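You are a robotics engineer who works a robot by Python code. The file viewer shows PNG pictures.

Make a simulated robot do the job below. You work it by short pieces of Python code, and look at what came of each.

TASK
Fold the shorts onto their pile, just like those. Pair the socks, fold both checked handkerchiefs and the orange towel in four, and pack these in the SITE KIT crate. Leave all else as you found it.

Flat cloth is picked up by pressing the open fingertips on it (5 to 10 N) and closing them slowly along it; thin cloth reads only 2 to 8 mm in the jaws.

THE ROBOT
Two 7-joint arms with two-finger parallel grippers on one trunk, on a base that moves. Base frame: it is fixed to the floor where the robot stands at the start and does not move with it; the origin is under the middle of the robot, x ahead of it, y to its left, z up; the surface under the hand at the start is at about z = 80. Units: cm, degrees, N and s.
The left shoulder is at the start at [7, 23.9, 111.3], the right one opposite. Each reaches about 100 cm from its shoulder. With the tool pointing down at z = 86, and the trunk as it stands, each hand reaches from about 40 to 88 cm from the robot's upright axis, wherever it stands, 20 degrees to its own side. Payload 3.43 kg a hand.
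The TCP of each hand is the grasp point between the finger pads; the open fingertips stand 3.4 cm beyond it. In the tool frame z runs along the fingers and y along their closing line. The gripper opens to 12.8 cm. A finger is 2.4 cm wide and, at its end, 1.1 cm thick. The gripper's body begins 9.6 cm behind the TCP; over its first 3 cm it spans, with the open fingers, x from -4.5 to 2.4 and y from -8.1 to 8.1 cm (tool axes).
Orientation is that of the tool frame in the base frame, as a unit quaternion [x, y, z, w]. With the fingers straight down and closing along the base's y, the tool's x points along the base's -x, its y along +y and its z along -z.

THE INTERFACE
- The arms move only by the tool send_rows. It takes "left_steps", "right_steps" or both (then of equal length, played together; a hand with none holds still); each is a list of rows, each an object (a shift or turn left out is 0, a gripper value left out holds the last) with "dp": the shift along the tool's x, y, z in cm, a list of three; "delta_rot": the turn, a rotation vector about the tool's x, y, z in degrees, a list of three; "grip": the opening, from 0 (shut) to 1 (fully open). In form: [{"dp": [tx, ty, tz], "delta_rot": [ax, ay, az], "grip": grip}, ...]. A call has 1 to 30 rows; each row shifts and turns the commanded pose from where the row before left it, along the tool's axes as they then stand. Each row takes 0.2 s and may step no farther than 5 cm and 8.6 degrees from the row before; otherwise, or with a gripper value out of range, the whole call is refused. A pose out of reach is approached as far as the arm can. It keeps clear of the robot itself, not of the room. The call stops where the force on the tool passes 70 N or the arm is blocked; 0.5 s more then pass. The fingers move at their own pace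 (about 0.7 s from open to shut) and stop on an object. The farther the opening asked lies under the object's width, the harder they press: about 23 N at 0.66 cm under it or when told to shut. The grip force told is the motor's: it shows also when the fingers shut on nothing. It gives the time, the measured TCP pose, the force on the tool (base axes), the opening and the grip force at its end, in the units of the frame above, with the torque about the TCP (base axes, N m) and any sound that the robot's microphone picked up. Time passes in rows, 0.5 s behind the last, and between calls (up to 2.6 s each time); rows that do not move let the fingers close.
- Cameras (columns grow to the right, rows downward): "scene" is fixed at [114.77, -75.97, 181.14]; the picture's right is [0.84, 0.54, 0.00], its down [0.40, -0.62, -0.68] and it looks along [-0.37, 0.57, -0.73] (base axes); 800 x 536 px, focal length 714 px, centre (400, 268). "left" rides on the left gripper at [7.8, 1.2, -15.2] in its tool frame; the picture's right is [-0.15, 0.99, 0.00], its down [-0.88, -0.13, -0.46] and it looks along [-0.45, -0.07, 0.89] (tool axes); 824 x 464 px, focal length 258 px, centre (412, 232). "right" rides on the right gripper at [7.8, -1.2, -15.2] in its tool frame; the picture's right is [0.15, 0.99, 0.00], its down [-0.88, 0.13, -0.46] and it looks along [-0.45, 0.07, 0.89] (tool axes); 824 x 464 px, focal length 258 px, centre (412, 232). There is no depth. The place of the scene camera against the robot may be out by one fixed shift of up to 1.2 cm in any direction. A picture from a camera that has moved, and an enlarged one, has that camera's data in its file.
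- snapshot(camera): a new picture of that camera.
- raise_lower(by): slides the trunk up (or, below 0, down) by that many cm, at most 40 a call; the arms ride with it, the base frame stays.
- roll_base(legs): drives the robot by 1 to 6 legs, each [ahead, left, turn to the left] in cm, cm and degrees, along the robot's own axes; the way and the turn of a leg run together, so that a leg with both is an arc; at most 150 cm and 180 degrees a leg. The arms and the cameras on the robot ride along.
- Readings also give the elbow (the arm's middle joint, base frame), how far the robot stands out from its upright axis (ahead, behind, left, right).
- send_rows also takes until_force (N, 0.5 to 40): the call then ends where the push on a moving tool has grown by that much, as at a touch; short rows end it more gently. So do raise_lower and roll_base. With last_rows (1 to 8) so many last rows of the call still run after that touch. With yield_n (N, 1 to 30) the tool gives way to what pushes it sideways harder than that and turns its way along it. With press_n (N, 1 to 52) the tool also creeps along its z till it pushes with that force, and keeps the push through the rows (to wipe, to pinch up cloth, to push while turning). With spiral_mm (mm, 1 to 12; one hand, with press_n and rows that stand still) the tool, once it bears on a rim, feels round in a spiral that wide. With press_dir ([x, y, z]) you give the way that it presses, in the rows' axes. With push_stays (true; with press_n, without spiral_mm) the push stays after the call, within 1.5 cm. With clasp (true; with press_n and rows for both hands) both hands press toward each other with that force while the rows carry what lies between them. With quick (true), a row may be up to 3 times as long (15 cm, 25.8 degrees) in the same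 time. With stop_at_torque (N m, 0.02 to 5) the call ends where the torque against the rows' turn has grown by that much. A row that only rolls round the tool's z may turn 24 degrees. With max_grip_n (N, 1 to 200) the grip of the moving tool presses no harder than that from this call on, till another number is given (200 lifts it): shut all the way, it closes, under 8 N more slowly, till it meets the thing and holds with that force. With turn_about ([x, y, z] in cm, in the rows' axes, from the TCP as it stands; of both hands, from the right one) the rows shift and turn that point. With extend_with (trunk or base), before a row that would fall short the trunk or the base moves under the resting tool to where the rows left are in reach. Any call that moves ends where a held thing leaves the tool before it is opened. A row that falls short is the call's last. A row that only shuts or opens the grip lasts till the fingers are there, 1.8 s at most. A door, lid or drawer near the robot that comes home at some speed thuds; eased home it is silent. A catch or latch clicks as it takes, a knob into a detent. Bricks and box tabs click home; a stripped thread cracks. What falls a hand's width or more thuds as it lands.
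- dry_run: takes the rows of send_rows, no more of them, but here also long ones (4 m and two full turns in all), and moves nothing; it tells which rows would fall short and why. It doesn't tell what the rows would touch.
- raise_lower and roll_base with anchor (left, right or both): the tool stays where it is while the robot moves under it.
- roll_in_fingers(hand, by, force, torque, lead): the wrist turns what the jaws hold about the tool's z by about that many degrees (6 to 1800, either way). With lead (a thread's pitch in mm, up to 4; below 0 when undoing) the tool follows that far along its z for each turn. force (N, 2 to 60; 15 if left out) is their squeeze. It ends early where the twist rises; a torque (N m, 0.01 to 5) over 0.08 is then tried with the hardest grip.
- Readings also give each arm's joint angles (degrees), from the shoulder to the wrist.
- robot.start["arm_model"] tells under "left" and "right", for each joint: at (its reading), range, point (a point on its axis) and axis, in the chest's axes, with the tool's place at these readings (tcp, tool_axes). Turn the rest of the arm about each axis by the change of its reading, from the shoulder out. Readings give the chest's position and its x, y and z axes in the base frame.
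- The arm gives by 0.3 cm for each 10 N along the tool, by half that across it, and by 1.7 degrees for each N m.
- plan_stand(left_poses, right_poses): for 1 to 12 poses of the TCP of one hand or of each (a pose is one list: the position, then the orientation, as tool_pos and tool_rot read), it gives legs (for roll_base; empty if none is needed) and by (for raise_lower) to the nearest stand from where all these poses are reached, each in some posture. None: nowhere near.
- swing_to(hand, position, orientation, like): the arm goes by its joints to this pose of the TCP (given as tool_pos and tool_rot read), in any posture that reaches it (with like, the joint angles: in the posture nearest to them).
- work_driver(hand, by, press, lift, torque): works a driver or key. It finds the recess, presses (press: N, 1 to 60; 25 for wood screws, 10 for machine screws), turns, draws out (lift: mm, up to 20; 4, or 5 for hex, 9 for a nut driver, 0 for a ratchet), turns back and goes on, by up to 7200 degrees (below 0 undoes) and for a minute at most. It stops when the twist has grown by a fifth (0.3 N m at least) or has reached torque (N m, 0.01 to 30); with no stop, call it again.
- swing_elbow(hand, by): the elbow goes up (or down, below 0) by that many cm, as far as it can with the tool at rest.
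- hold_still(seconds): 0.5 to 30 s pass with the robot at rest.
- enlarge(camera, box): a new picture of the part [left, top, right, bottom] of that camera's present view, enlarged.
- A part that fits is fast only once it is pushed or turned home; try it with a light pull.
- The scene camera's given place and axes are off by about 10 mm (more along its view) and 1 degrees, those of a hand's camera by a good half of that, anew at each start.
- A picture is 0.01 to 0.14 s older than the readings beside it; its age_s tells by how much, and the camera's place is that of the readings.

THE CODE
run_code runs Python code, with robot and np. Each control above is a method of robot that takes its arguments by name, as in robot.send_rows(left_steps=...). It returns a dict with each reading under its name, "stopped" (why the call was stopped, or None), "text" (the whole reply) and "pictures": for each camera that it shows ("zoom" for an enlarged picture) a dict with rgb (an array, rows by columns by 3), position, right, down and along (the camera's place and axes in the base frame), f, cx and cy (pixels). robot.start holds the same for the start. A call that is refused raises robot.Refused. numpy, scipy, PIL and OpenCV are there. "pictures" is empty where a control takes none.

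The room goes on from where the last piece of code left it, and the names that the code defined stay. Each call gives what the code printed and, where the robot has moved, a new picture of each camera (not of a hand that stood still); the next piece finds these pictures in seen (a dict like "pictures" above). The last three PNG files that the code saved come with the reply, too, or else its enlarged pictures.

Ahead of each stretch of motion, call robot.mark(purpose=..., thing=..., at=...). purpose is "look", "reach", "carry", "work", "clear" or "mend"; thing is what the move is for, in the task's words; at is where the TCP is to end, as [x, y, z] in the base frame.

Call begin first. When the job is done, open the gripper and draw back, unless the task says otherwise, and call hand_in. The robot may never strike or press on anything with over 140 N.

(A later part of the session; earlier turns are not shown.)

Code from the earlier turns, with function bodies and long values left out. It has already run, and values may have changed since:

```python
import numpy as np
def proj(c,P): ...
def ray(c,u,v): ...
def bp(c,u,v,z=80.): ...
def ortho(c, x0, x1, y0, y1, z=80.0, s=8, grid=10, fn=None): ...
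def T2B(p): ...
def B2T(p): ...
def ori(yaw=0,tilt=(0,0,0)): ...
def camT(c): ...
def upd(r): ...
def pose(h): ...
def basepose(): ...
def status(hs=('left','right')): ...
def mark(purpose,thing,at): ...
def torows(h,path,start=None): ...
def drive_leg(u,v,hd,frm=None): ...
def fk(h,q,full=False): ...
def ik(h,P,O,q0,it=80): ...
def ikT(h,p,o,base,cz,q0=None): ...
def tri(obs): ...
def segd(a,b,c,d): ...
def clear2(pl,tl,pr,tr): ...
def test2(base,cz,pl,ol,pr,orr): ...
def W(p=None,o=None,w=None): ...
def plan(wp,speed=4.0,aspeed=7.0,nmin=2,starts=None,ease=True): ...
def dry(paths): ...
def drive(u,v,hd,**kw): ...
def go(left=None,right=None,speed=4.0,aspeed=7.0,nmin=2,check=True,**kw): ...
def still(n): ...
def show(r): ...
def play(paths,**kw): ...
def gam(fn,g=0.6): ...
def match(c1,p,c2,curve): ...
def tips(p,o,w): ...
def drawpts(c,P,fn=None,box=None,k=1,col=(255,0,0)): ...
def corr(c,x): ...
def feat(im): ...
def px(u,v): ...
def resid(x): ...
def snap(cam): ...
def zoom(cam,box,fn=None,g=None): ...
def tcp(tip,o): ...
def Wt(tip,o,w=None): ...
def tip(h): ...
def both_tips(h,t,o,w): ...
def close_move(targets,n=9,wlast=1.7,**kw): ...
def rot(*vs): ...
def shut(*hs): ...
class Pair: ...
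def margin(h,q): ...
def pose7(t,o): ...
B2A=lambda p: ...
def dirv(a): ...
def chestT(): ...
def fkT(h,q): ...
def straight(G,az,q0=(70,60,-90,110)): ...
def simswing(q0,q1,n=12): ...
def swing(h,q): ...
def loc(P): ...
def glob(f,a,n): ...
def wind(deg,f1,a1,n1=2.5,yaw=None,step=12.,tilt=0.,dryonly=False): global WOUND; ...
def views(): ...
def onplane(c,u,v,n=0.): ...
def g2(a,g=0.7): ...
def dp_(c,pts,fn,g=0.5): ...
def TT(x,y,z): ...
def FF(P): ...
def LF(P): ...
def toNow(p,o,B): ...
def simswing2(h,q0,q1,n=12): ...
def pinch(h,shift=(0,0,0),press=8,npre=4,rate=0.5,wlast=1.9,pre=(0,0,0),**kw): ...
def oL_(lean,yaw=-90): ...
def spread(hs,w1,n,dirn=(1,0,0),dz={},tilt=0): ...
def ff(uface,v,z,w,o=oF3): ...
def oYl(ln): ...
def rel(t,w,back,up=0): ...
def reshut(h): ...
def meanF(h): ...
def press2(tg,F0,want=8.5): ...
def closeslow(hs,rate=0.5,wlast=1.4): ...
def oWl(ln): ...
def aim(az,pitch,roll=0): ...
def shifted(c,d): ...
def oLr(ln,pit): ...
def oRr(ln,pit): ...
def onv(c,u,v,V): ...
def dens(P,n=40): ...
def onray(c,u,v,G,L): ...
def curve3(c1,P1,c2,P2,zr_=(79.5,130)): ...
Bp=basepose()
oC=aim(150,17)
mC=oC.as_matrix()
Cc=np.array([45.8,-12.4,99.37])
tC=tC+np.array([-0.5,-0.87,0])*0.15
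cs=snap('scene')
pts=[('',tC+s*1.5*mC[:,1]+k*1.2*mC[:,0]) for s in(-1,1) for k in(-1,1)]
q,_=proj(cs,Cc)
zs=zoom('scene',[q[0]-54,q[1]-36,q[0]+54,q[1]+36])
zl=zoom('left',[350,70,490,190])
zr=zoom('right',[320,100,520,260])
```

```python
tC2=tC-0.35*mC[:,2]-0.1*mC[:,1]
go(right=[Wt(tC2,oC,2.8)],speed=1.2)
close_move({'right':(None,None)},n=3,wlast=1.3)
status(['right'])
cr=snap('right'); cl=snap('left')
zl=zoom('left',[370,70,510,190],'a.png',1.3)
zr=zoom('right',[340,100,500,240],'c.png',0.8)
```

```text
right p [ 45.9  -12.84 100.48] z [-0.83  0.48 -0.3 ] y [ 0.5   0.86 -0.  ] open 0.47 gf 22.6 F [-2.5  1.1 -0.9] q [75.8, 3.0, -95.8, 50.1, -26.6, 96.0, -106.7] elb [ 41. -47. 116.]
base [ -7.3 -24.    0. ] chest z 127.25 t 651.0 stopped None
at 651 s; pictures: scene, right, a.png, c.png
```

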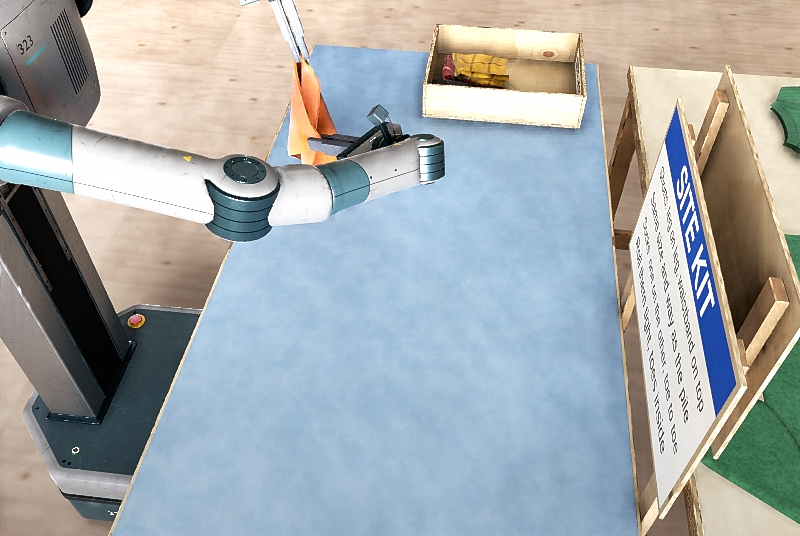

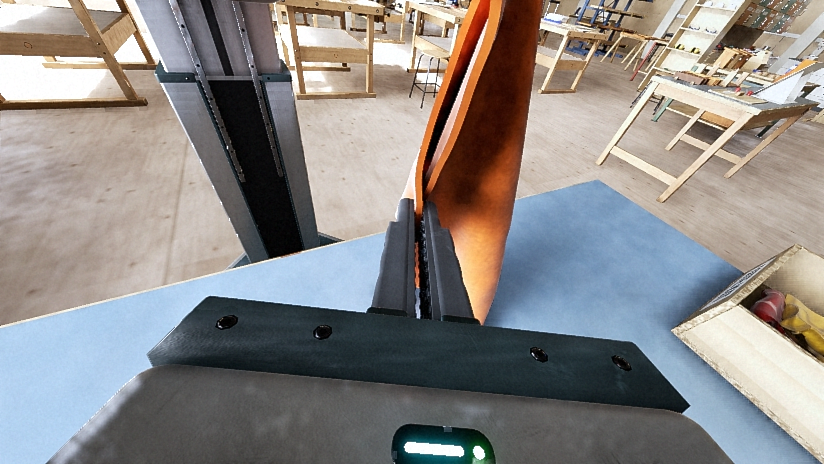

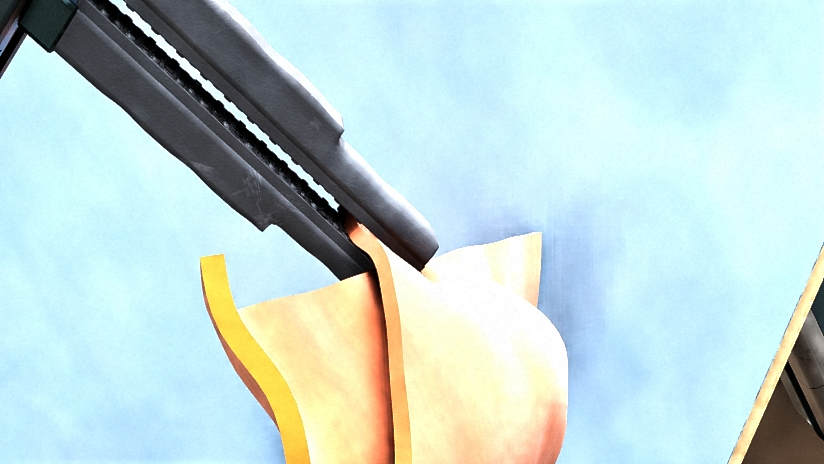

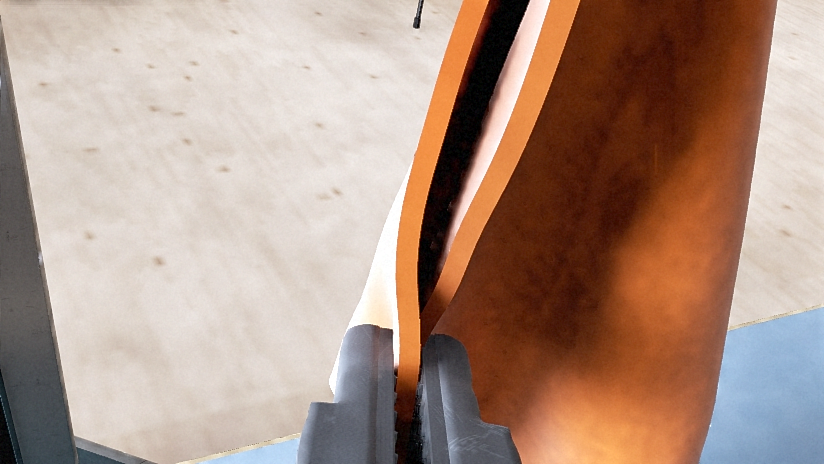

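```python
mark('work','orange towel',(45,-30,120))
go(right=[Wt(tC2+[1.8,-4.0,1.6],aim(135,19))],speed=1.5)
status(['right'])
cr=snap('right'); cl=snap('left')
zl=zoom('left',[340,40,520,190],'a.png',1.3)
zr=zoom('right',[330,80,530,250],'c.png',0.8)
```

```text
right p [ 47.31 -17.43 102.16] z [-0.67  0.67 -0.32] y [ 0.7   0.71 -0.  ] open 0.43 gf 23.3 F [-3.3  0.7 -0.5] q [76.7, 17.5, -93.8, 68.6, -26.4, 79.4, -99.1] elb [ 40. -57. 118.]
base [ -7.3 -24.    0. ] chest z 127.25 t 653.0 stopped None
at 654 s; pictures: scene, right, a.png, c.png
```

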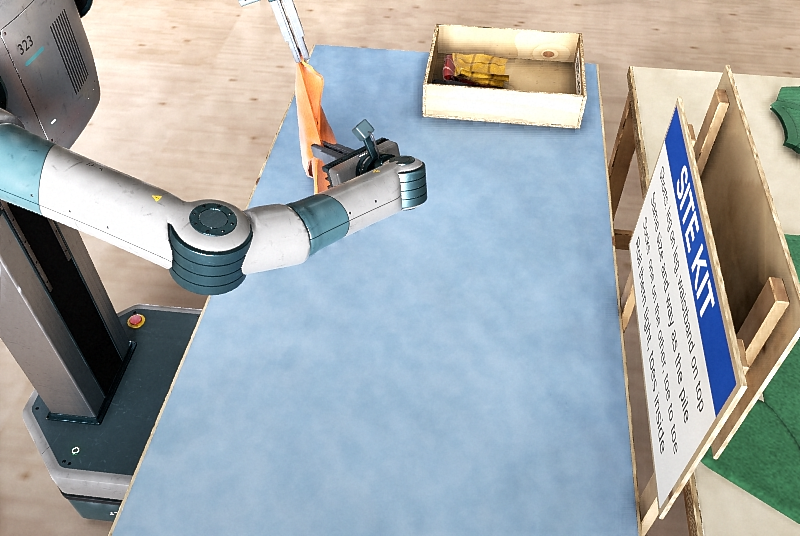

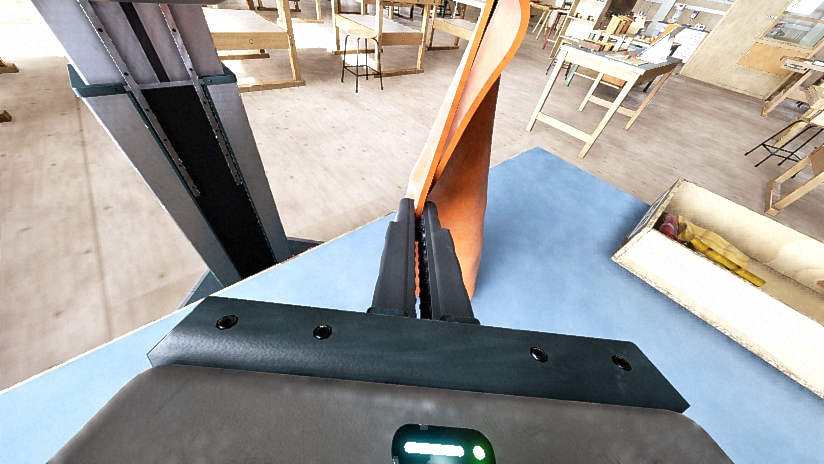

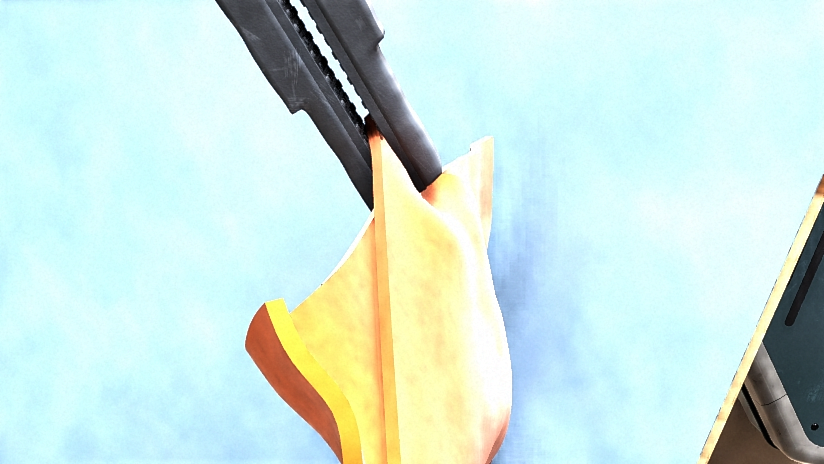

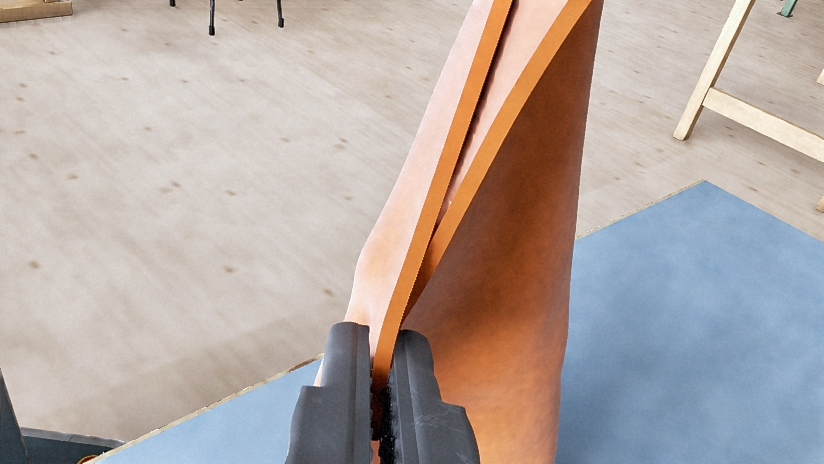

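```python
mark('mend','orange towel',(44,-24,110))
go(right=[Wt((45.0,-16.5,101.8),aim(128,20))],speed=1.0,max_grip_n=4)
status()
go(left=[Wt((42.2,-8,116.2),oL_(-11,-205)),Wt((42.5,-8,117.5),oL_(-8,-155))],right=[Wt((44.7,-19,103.8),aim(116,24)),Wt((44.3,-21.3,106.1),aim(104,30))],speed=1.5,aspeed=6)
status()
cr=snap('right'); cl=snap('left')
zr=zoom('right',[300,40,560,260],'c.png',0.8)
```

```text
left p [ 41.24  -7.81 118.46] z [ 0.22  0.   -0.97] y [-0.92 -0.34 -0.21] open 0.29 gf 23.6 F [ 0.1 -0.7 -1.3] q [106.2, 40.4, -83.0, 129.3, 97.4, -95.4, -160.8] elb [ 33.  26. 137.]
right p [ 46.9  -18.99 102.94] z [-0.58  0.74 -0.34] y [ 0.79  0.61 -0.  ] open 0.58 gf 5.9 F [-3.4  1.5 -0.8] q [78.1, 24.1, -95.0, 78.8, -26.1, 68.8, -95.3] elb [ 39. -62. 119.]
base [ -7.3 -24.    0. ] chest z 127.22 t 654.9 stopped None
left p [ 42.03  -8.08 120.84] z [ 0.14  0.   -0.99] y [ 0.42 -0.91  0.06] open 0.29 gf 23.1 F [ 0.6 -2.4 -2.6] q [111.5, 39.3, -87.1, 122.6, 104.9, -94.0, -71.2] elb [ 32.  25. 140.]
right p [ 45.05 -24.17 107.82] z [-0.21  0.84 -0.5 ] y [0.97 0.24 0.  ] open 0.58 gf 4.9 F [-2.9  2.  -0.1] q [91.7, 40.8, -104.4, 108.4, -35.8, 37.0, -71.1] elb [ 34. -73. 128.]
base [ -7.3 -24.    0. ] chest z 127.28 t 658.9 stopped None
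at 659 s; pictures: scene, right, left, c.png
```

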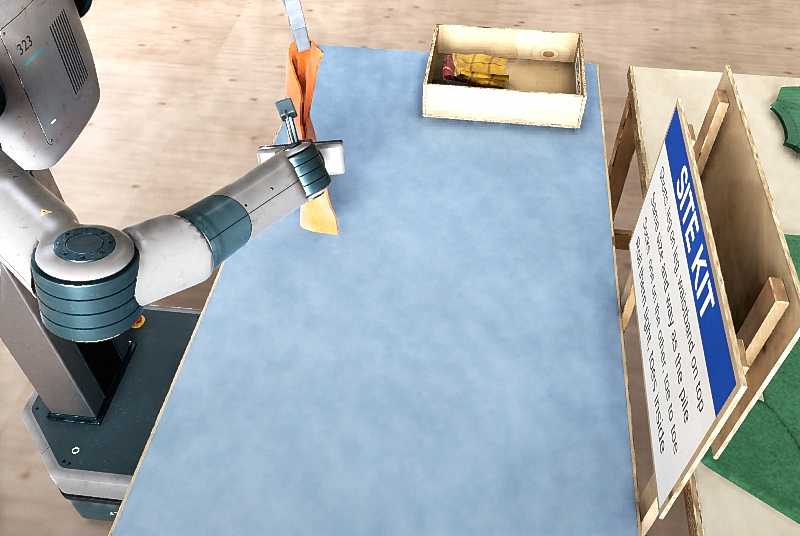

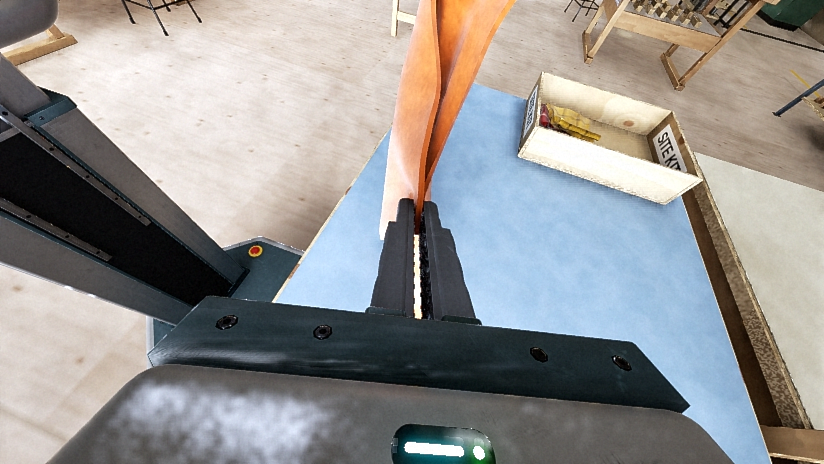

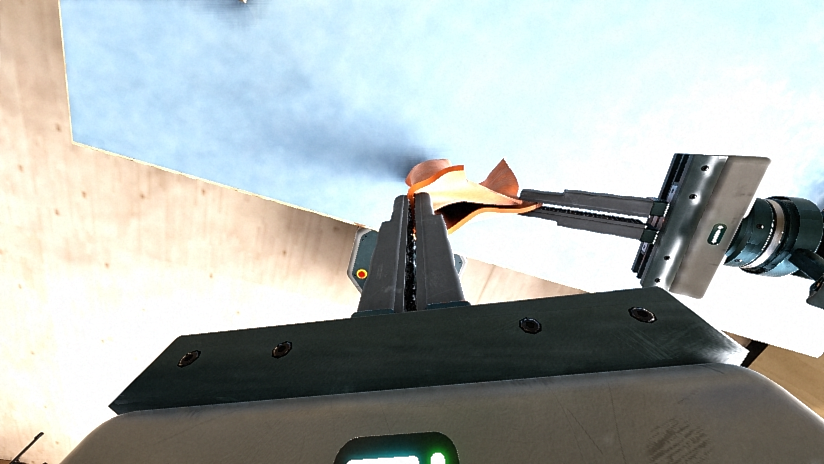

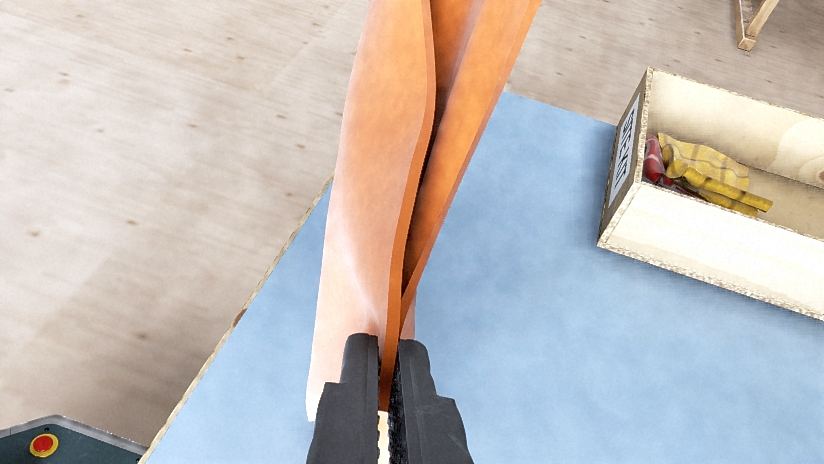

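```python
go(left=[Wt((42.8,-8,118),oL_(-8,-125)),Wt((43.2,-8,118.5),oL_(-8,-95))],right=[Wt((44.0,-22.8,107.8),aim(98,34)),Wt((43.8,-24.2,109.8),aim(93,40))],speed=1.2,aspeed=5)
status()
cr=snap('right'); cl=snap('left')
zr=zoom('right',[300,40,560,260],'c.png',0.8)
```

```text
left p [ 42.75  -8.13 121.91] z [ 0.14 -0.   -0.99] y [ 0.99 -0.09  0.14] open 0.29 gf 23.4 F [-0.4 -1.8 -1. ] q [117.0, 39.0, -92.8, 120.6, 107.2, -90.3, -13.9] elb [ 31.  25. 143.]
right p [ 43.97 -26.77 111.9 ] z [-0.04  0.76 -0.64] y [1.   0.06 0.  ] open 0.43 gf 1.9 F [-2.4 -0.9 -2.5] q [111.7, 41.9, -118.9, 119.2, -45.5, 27.1, -47.9] elb [ 32. -74. 138.]
base [ -7.3 -24.    0. ] chest z 127.21 t 663.4 stopped None
at 664 s; pictures: scene, right, left, c.png
```

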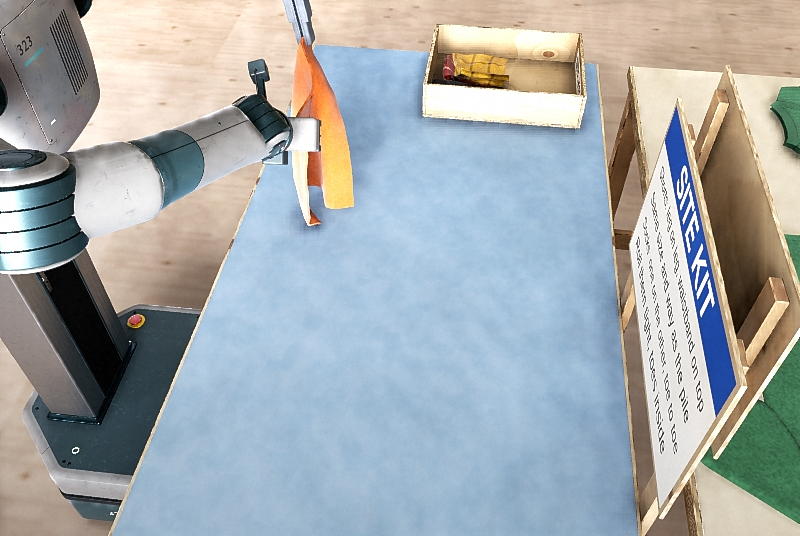

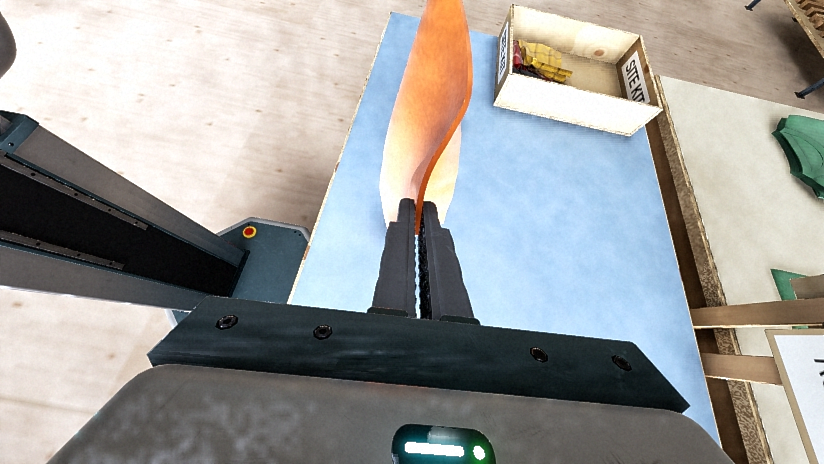

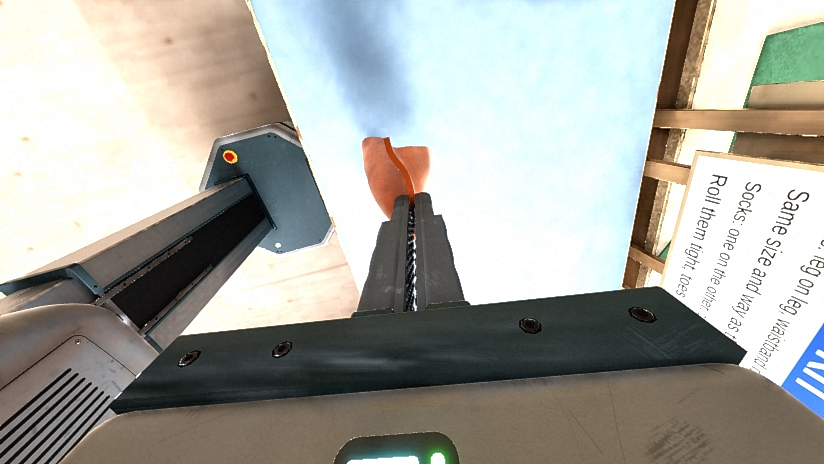

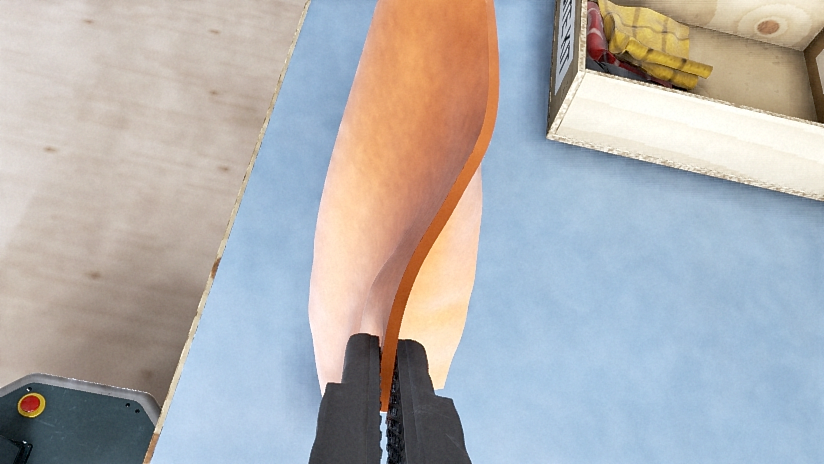

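```python
mark('work','orange towel',(52,-32,128))
go(left=[Wt((46,-9.5,121.5),oL_(-8)),Wt((52,-12,125),oL_(-8))],right=[Wt((46,-28.5,117),oRr(-4,55)),Wt((52,-32.5,125),oRr(-8,69))],speed=2.2,aspeed=5,max_grip_n=200)
status()
cs=snap('scene'); cr=snap('right'); cl=snap('left')
q,_=proj(cs,np.array([52,-20,103.]))
zs=zoom('scene',[q[0]-180,q[1]-130,q[0]+180,q[1]+110],'b.png')
```

```text
left p [ 51.48 -11.99 128.44] z [ 0.14  0.01 -0.99] y [ 0.99 -0.01  0.14] open 0.29 gf 23.0 F [ 0.1 -2.2 -1.6] q [118.7, 28.9, -92.2, 98.1, 108.6, -95.3, -20.8] elb [ 34.  18. 146.]
right p [ 51.48 -33.67 128.21] z [ 0.13  0.35 -0.93] y [ 0.99 -0.    0.14] open 0.29 gf 23.6 F [-1.4 -0.7 -1.4] q [138.4, 31.4, -124.5, 101.9, -44.6, 57.9, -39.8] elb [ 26. -68. 154.]
base [ -7.3 -24.    0. ] chest z 127.34 t 666.4 stopped None
at 667 s; pictures: scene, right, left, b.png
```

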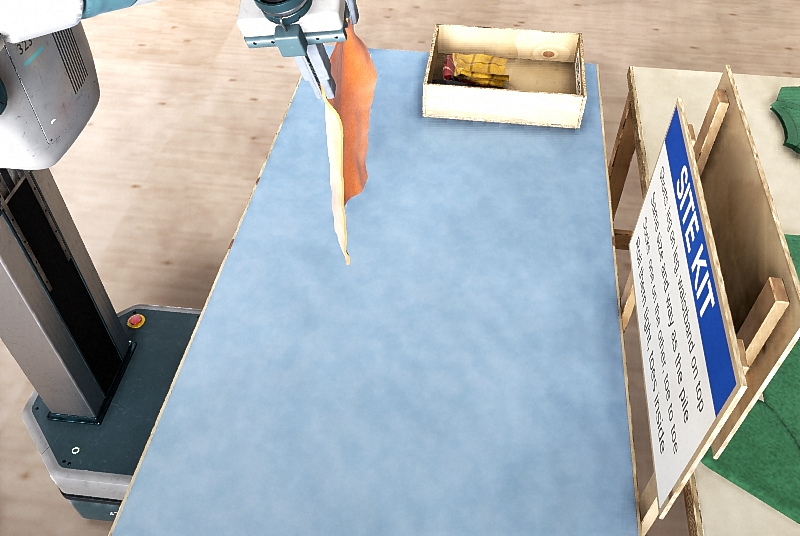

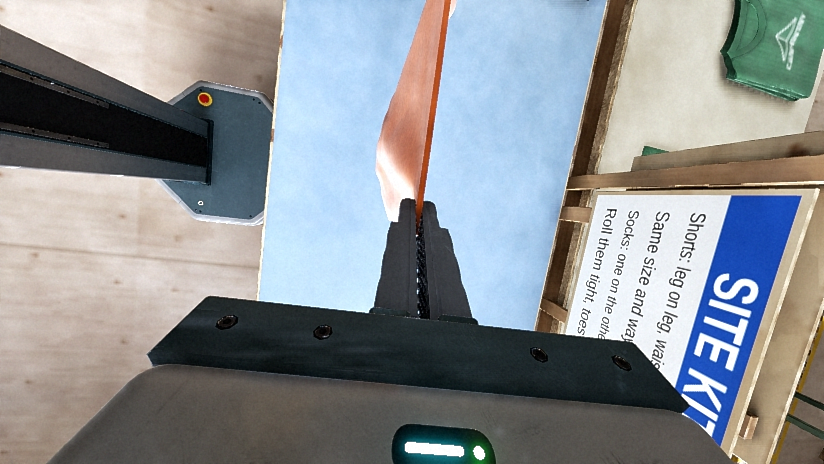

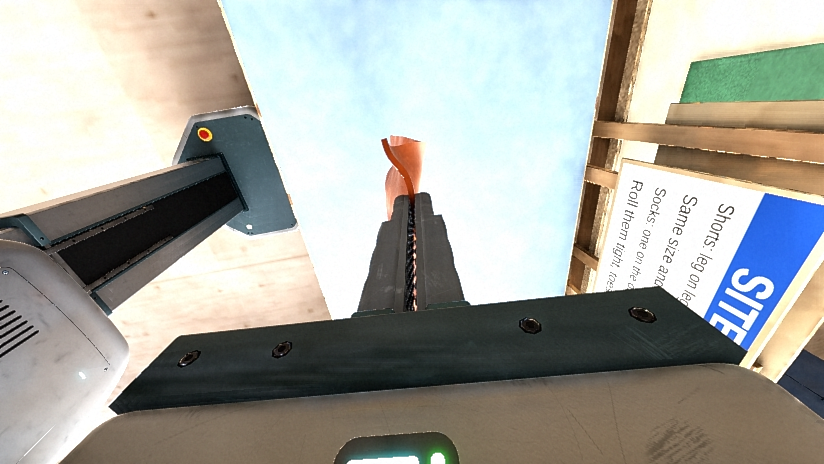

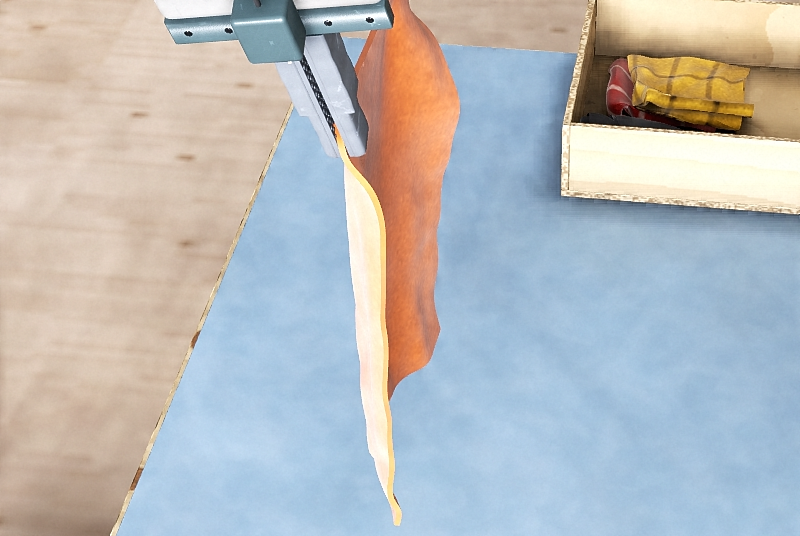

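```python
cs=snap('scene')
zs=zoom('scene',[q[0]-180,q[1]-130,q[0]+180,q[1]+110],'b.png')
for V in (-36,-34,-32,-30): print(V,onv(zs,398,525,V).round(1))
for V in (-12,-9,-7,-5): print(V,onv(zs,432,358,V).round(1),onv(zs,440,328,V).round(1))
zl=zoom('left',[350,110,470,230],'a.png',0.8)
zr=zoom('right',[330,0,510,240],'c.png',0.8)
Bp=basepose()
for h,t,o in [('left',(74,-12,120),oL_(-25)),('right',(74,-33,120),oRr(-25,69)),('left',(36,-12,100),oL_(-10)),('right',(36,-33,100),oRr(-10,69)),('left',(56,-12,82),oL_(45)),('right',(56,-33,82),oRr(45,69)),('left',(60,-12,82),oL_(35)),('right',(60,-33,82),oRr(35,69))]:
    q_,e,pts=ikT(h,tcp(t,o),o,Bp,127.3); print(h,t,np.round(q_),np.round(e,2))
```

```text
-36 [ 53.9 -36.   92.8]
-34 [ 53.4 -34.   90.6]
-32 [ 53.  -32.   88.4]
-30 [ 52.5 -30.   86.3]
-12 [ 52.7 -12.   89.2] [ 53.6 -12.   92.8]
-9 [52.1 -9.  86.6] [53.  -9.  90.2]
-7 [51.7 -7.  84.8] [52.6 -7.  88.5]
-5 [51.3 -5.  83. ] [52.3 -5.  86.8]
left (74, -12, 120) [108.  20. -96.  70.  87. -80. -39.] 0.02
right (74, -33, 120) [ 120.   22. -124.   72.  -54.   49.  -57.] 0.03
left (36, -12, 100) [ 102.   33. -106.  139.   80.  -79.   17.] 0.0
right (36, -33, 100) [ 126.   30. -142.  141. -117.   29.   26.] 0.0
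left (56, -12, 82) [  74.    0. -104.   20.  114. -109.  -69.] 3.67
right (56, -33, 82) [  71.   -2. -127.    5.  -28.  107.  -75.] 2.67
left (60, -12, 82) [  75.   -0. -104.   20.  111. -102.  -70.] 3.2
right (60, -33, 82) [  73.   -2. -126.    5.  -30.  100.  -79.] 2.35
at 670 s; pictures: b.png, a.png, c.png
```

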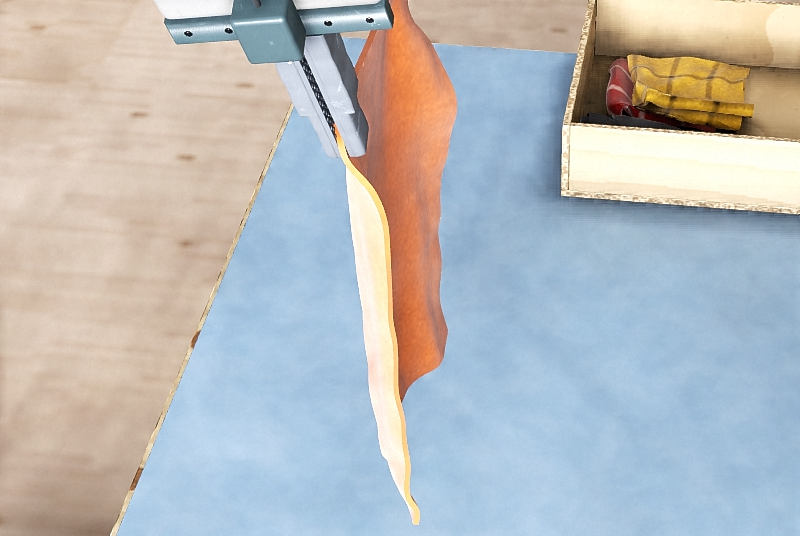

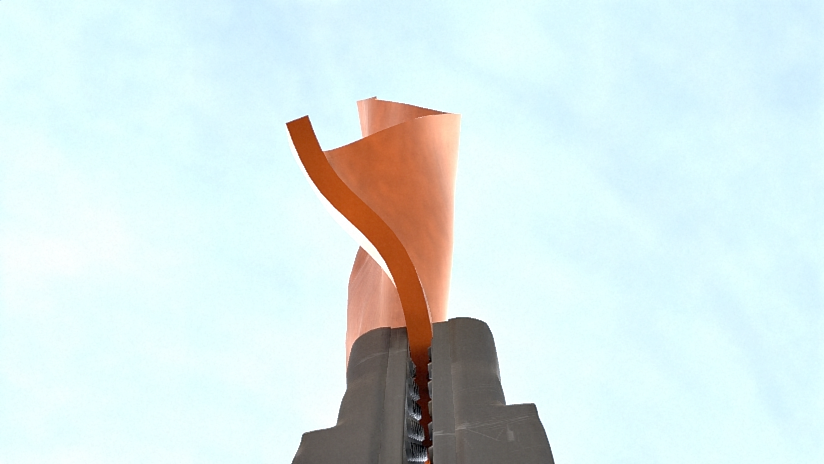

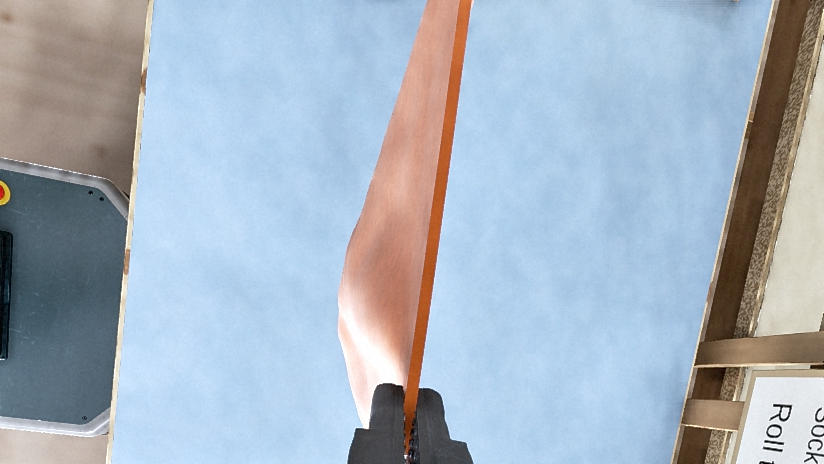

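```python
mark('work','orange towel',(35,-22,101))
path=[(59,122,-10),(56.5,117,-10),(51.5,113,-8),(43,105,0),(35.5,98.5,8)]
go(left=[Wt((u,-12,z),oL_(ln)) for u,z,ln in path],right=[Wt((u,-32.5,z),oRr(ln,69)) for u,z,ln in path],speed=2.0,aspeed=5)
status()
cs=snap('scene'); cr=snap('right'); cl=snap('left')
q,_=proj(cs,np.array([46,-20,86.]))
zs=zoom('scene',[q[0]-120,q[1]-80,q[0]+120,q[1]+80],'b.png')
```

```text
left p [ 35.95 -12.09 101.87] z [-0.14 -0.   -0.99] y [ 0.99  0.   -0.14] open 0.29 gf 23.0 F [-0.3 -3.9 -1.5] q [97.5, 33.3, -102.5, 126.2, 98.0, -79.3, 0.6] elb [ 37.  21. 132.]
right p [ 36.04 -33.66 101.6 ] z [-0.12  0.36 -0.92] y [ 0.99 -0.   -0.13] open 0.29 gf 23.5 F [-1.3 -0.2 -1. ] q [112.4, 37.7, -125.6, 129.4, -77.1, 42.5, -9.8] elb [ 33. -72. 139.]
base [ -7.3 -24.    0. ] chest z 127.31 t 675.4 stopped None
at 676 s; pictures: scene, right, left, b.png
```

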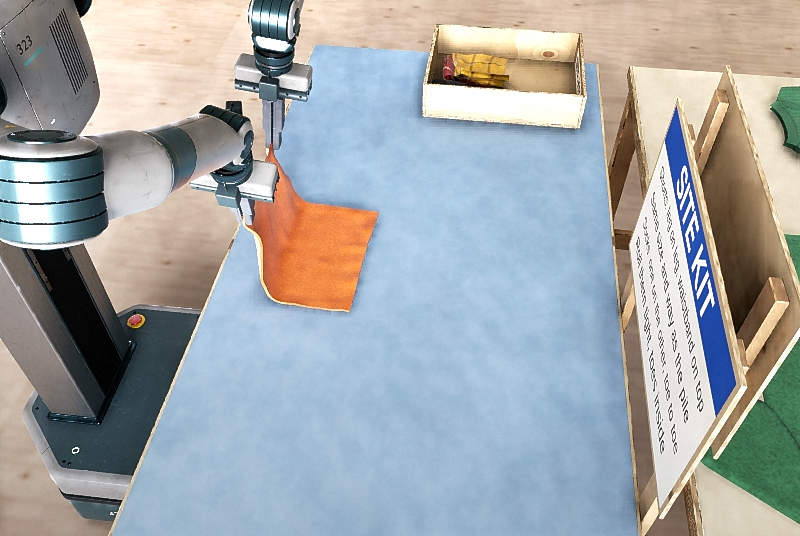

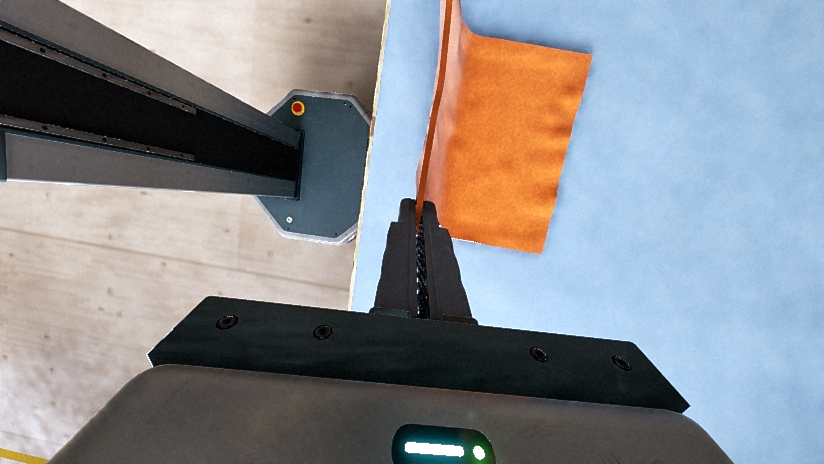

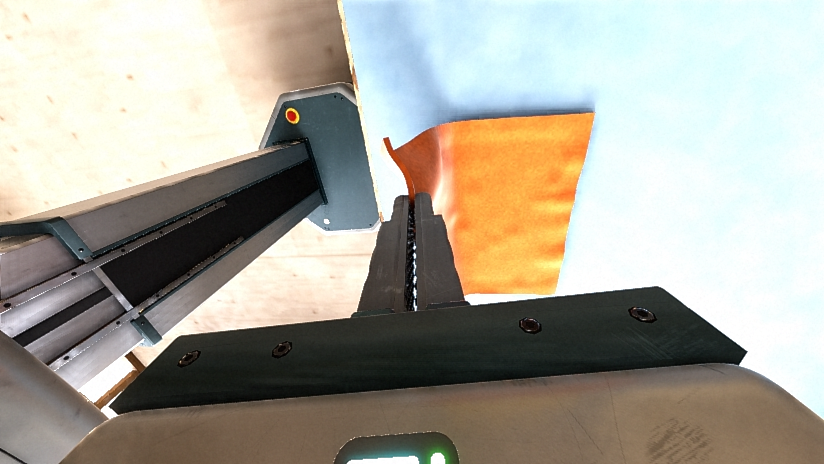

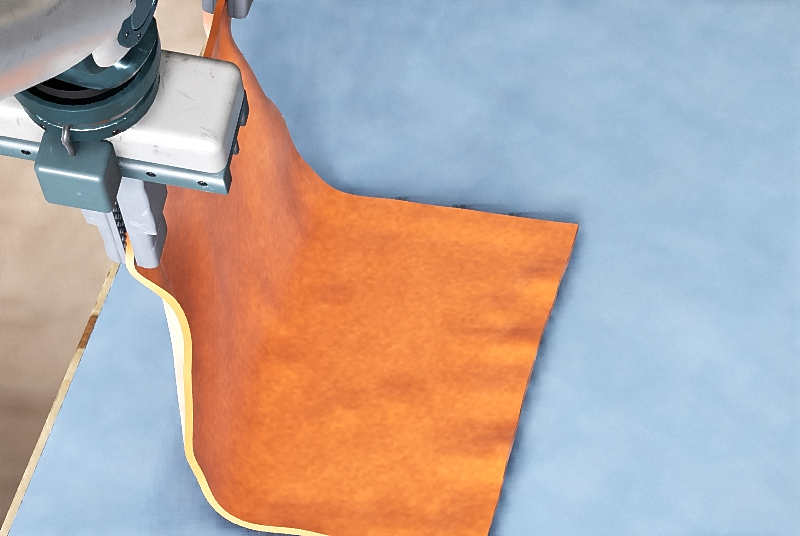

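```python
Bc=tri([(cl,594,112),(cr,592,53),(cs,378,211)]); Dc=tri([(cl,556,293),(cr,543,253),(cs,349,311)])
print(Bc,Dc)
print(bp(cl,594,112,80.5).round(1),bp(cr,592,53,80.5).round(1),bp(cr,543,253,80.5).round(1),bp(cs,349,311,80.5).round(1))
print('side edges',bp(cl,460,121,80.5).round(1),bp(cr,480,35,80.5).round(1),bp(cr,455,240,80.5).round(1),bp(cs,290,305,80.5).round(1))
zl=zoom('left',[350,110,470,230],'a.png',0.8)
zr=zoom('right',[370,170,480,280],'c.png',0.7)
q,_=proj(cs,np.array([36,-22,99.]))
zs=zoom('scene',[q[0]-81,q[1]-54,q[0]+81,q[1]+54],'b.png')
```

```text
(array([54.86, -9.03, 80.84]), [0.09, 0.13, 0.09]) (array([ 53.52, -36.4 ,  80.66]), [0.2, 0.1, 0.26])
[55.  -9.  80.5] [55.  -9.  80.5] [ 53.7 -36.5  80.5] [ 53.2 -36.4  80.5]
side edges [39.6 -7.9 80.5] [40.1 -7.9 80.5] [ 40.9 -36.4  80.5] [ 42.  -36.2  80.5]
at 676 s; pictures: a.png, c.png, b.png
```

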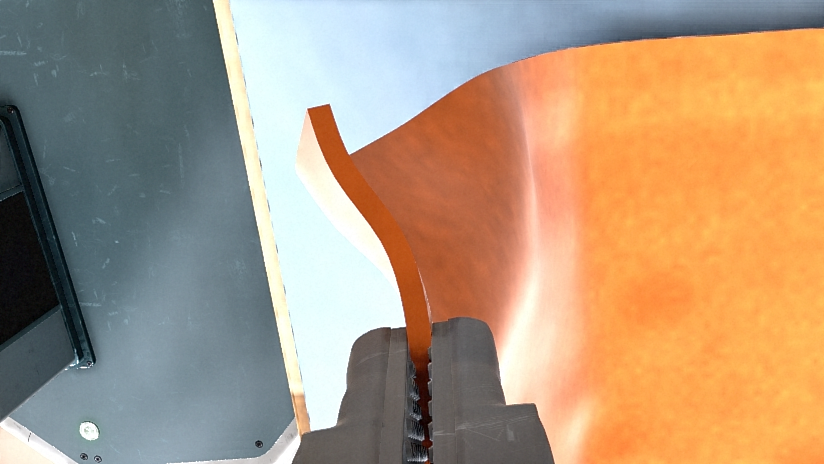

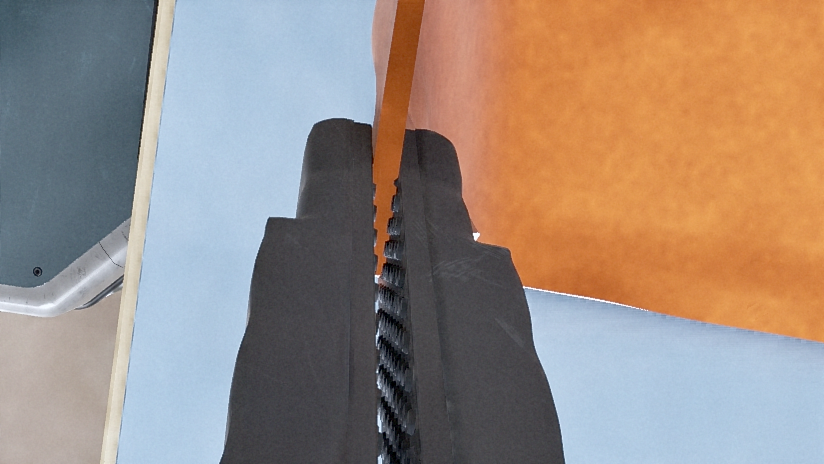

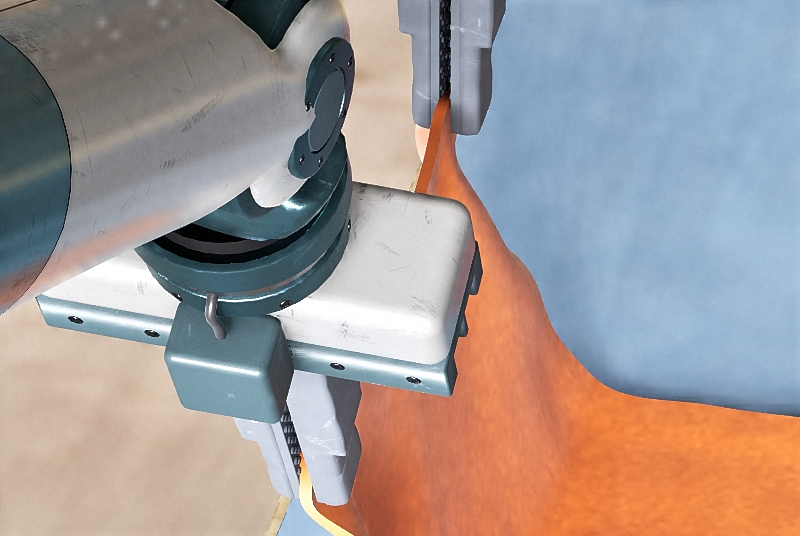

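```python
def yw(a): return rot((0,0,a))
path=[(41.5,96,15,0.3),(47,91.3,24,0.6),(50.8,86,31,0.9),(52.4,82.0,35,1.0)]
L_=[Wt((u+0.62*k,-12-2.7*k,z),yw(-3*k)*oL_(ln)) for u,z,ln,k in path]
R_=[Wt((u-0.62*k,-32.5-2.55*k,z),yw(-3*k)*oRr(ln,69)) for u,z,ln,k in path]
go(left=L_,right=R_,speed=1.8,aspeed=5)
status()
cs=snap('scene'); cr=snap('right'); cl=snap('left')
q,_=proj(cs,np.array([46,-22,82.]))
zs=zoom('scene',[q[0]-105,q[1]-70,q[0]+105,q[1]+70],'b.png')
```

```text
left p [ 55.04 -14.96  84.77] z [-0.57  0.03 -0.82] y [ 0.82 -0.04 -0.57] open 0.29 gf 23.2 F [-2.  -5.3 -1.6] q [76.4, 4.8, -105.2, 40.9, 112.0, -98.3, -58.0] elb [ 41.   1. 116.]
right p [ 53.44 -36.34  84.57] z [-0.52  0.39 -0.76] y [ 0.81 -0.04 -0.58] open 0.29 gf 23.2 F [-1.5 -0.1  0.4] q [80.6, 21.5, -116.0, 58.4, -42.4, 77.2, -58.3] elb [ 40. -61. 119.]
base [ -7.3 -24.    0. ] chest z 127.29 t 679.5 stopped None
at 680 s; pictures: scene, right, left, b.png
```

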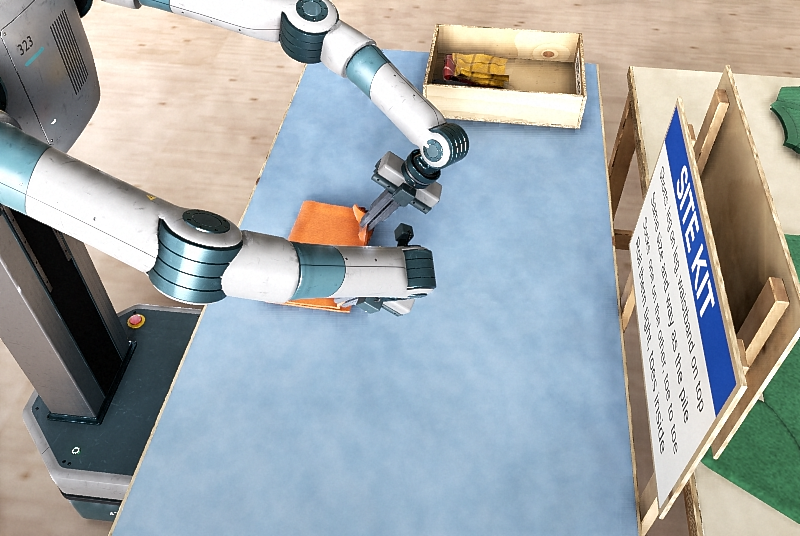

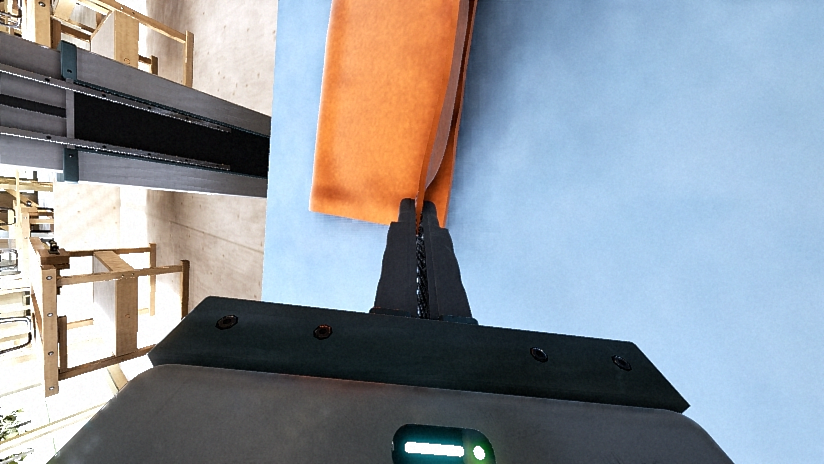

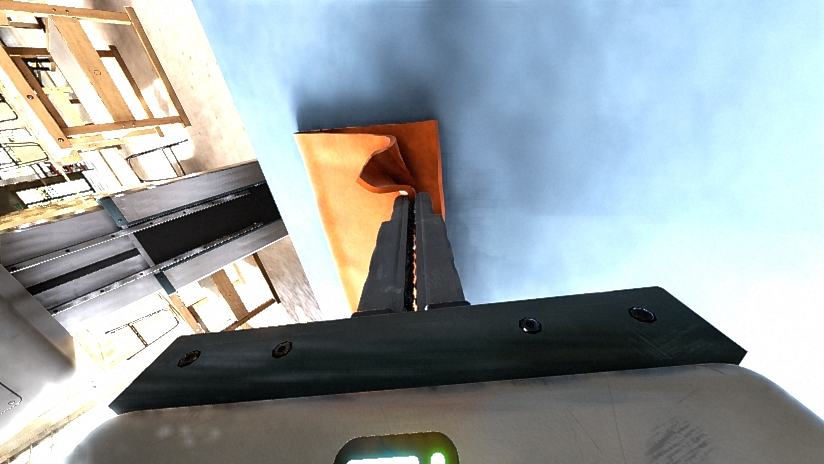

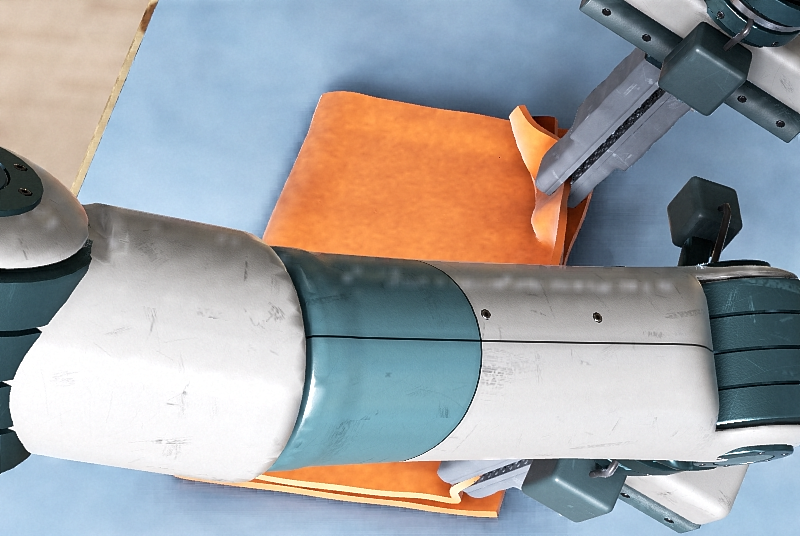

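```python
zl=zoom('left',[320,100,480,220],'a.png',0.7)
zr=zoom('right',[300,120,500,270],'c.png',0.7)
q,_=proj(cs,np.array([52,-12,82.]))
zs=zoom('scene',[q[0]-33,q[1]-22,q[0]+33,q[1]+22],'b.png')
print(bp(cl,437,120,80.5).round(1),bp(cl,296,133,81.3).round(1),bp(cr,310,210,81.3).round(1))
```

```text
[55.3 -9.  80.5] [39.9 -8.  81.3] [ 37.6 -35.9  81.3]
at 680 s; pictures: a.png, c.png, b.png
```

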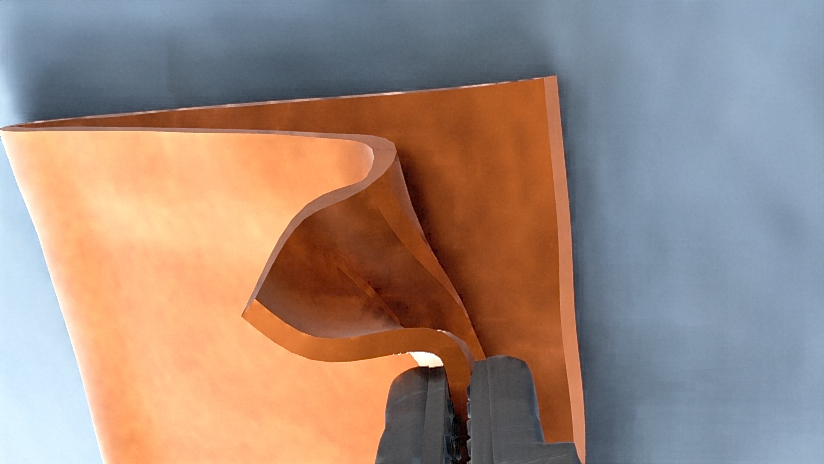

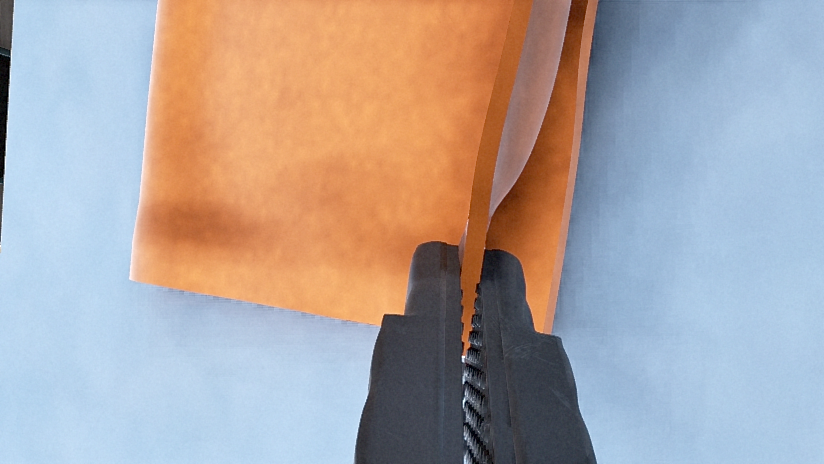

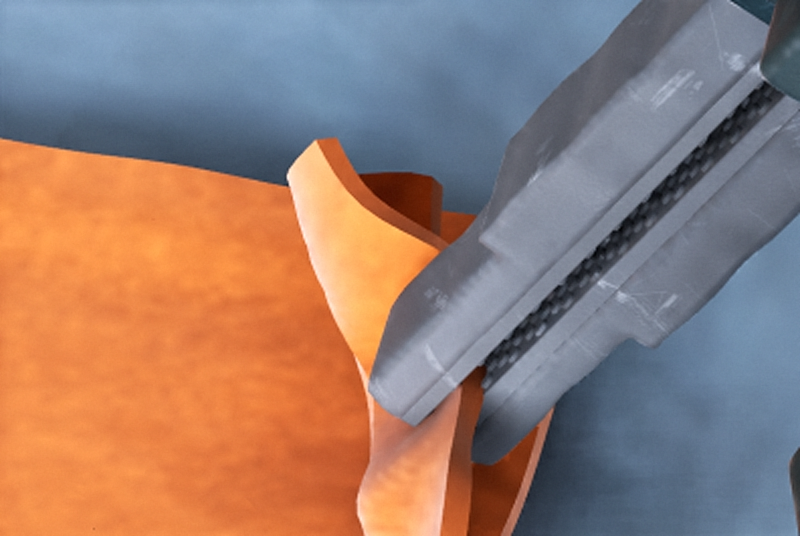

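```python
oLf=pose('left')[1]; tL=tip('left'); oRf=pose('right')[1]; tR=tip('right')
go(left=[Wt(tL+[-0.25,0.1,0.05],oLf,1.25)],speed=1.0)
go(left=[Wt(tL+[-0.3,2.0,0.0],oLf),Wt(tL+[0.1,4.2,0.0],oLf)],speed=0.7)
status()
cl=snap('left'); cs=snap('scene')
zl=zoom('left',[320,100,500,250],'a.png',0.7)
q,_=proj(cs,np.array([52,-12,82.]))
zs=zoom('scene',[q[0]-45,q[1]-30,q[0]+45,q[1]+30],'b.png')
```

```text
left p [ 55.05 -10.67  84.73] z [-0.57  0.03 -0.82] y [ 0.82 -0.04 -0.57] open 1.08 gf 0.1 F [-1.5 -5.8 -2.6] q [76.5, 9.8, -104.4, 44.9, 110.5, -98.5, -59.0] elb [ 41.   5. 116.]
right p [ 53.46 -36.34  84.55] z [-0.52  0.38 -0.76] y [ 0.81 -0.04 -0.58] open 0.29 gf 23.5 F [-1.1  0.1  0.3] q [80.6, 21.5, -116.1, 58.4, -42.4, 77.3, -58.3] elb [ 40. -61. 119.]
base [ -7.3 -24.    0. ] chest z 127.29 t 683.0 stopped None
at 683 s; pictures: scene, left, a.png, b.png
```

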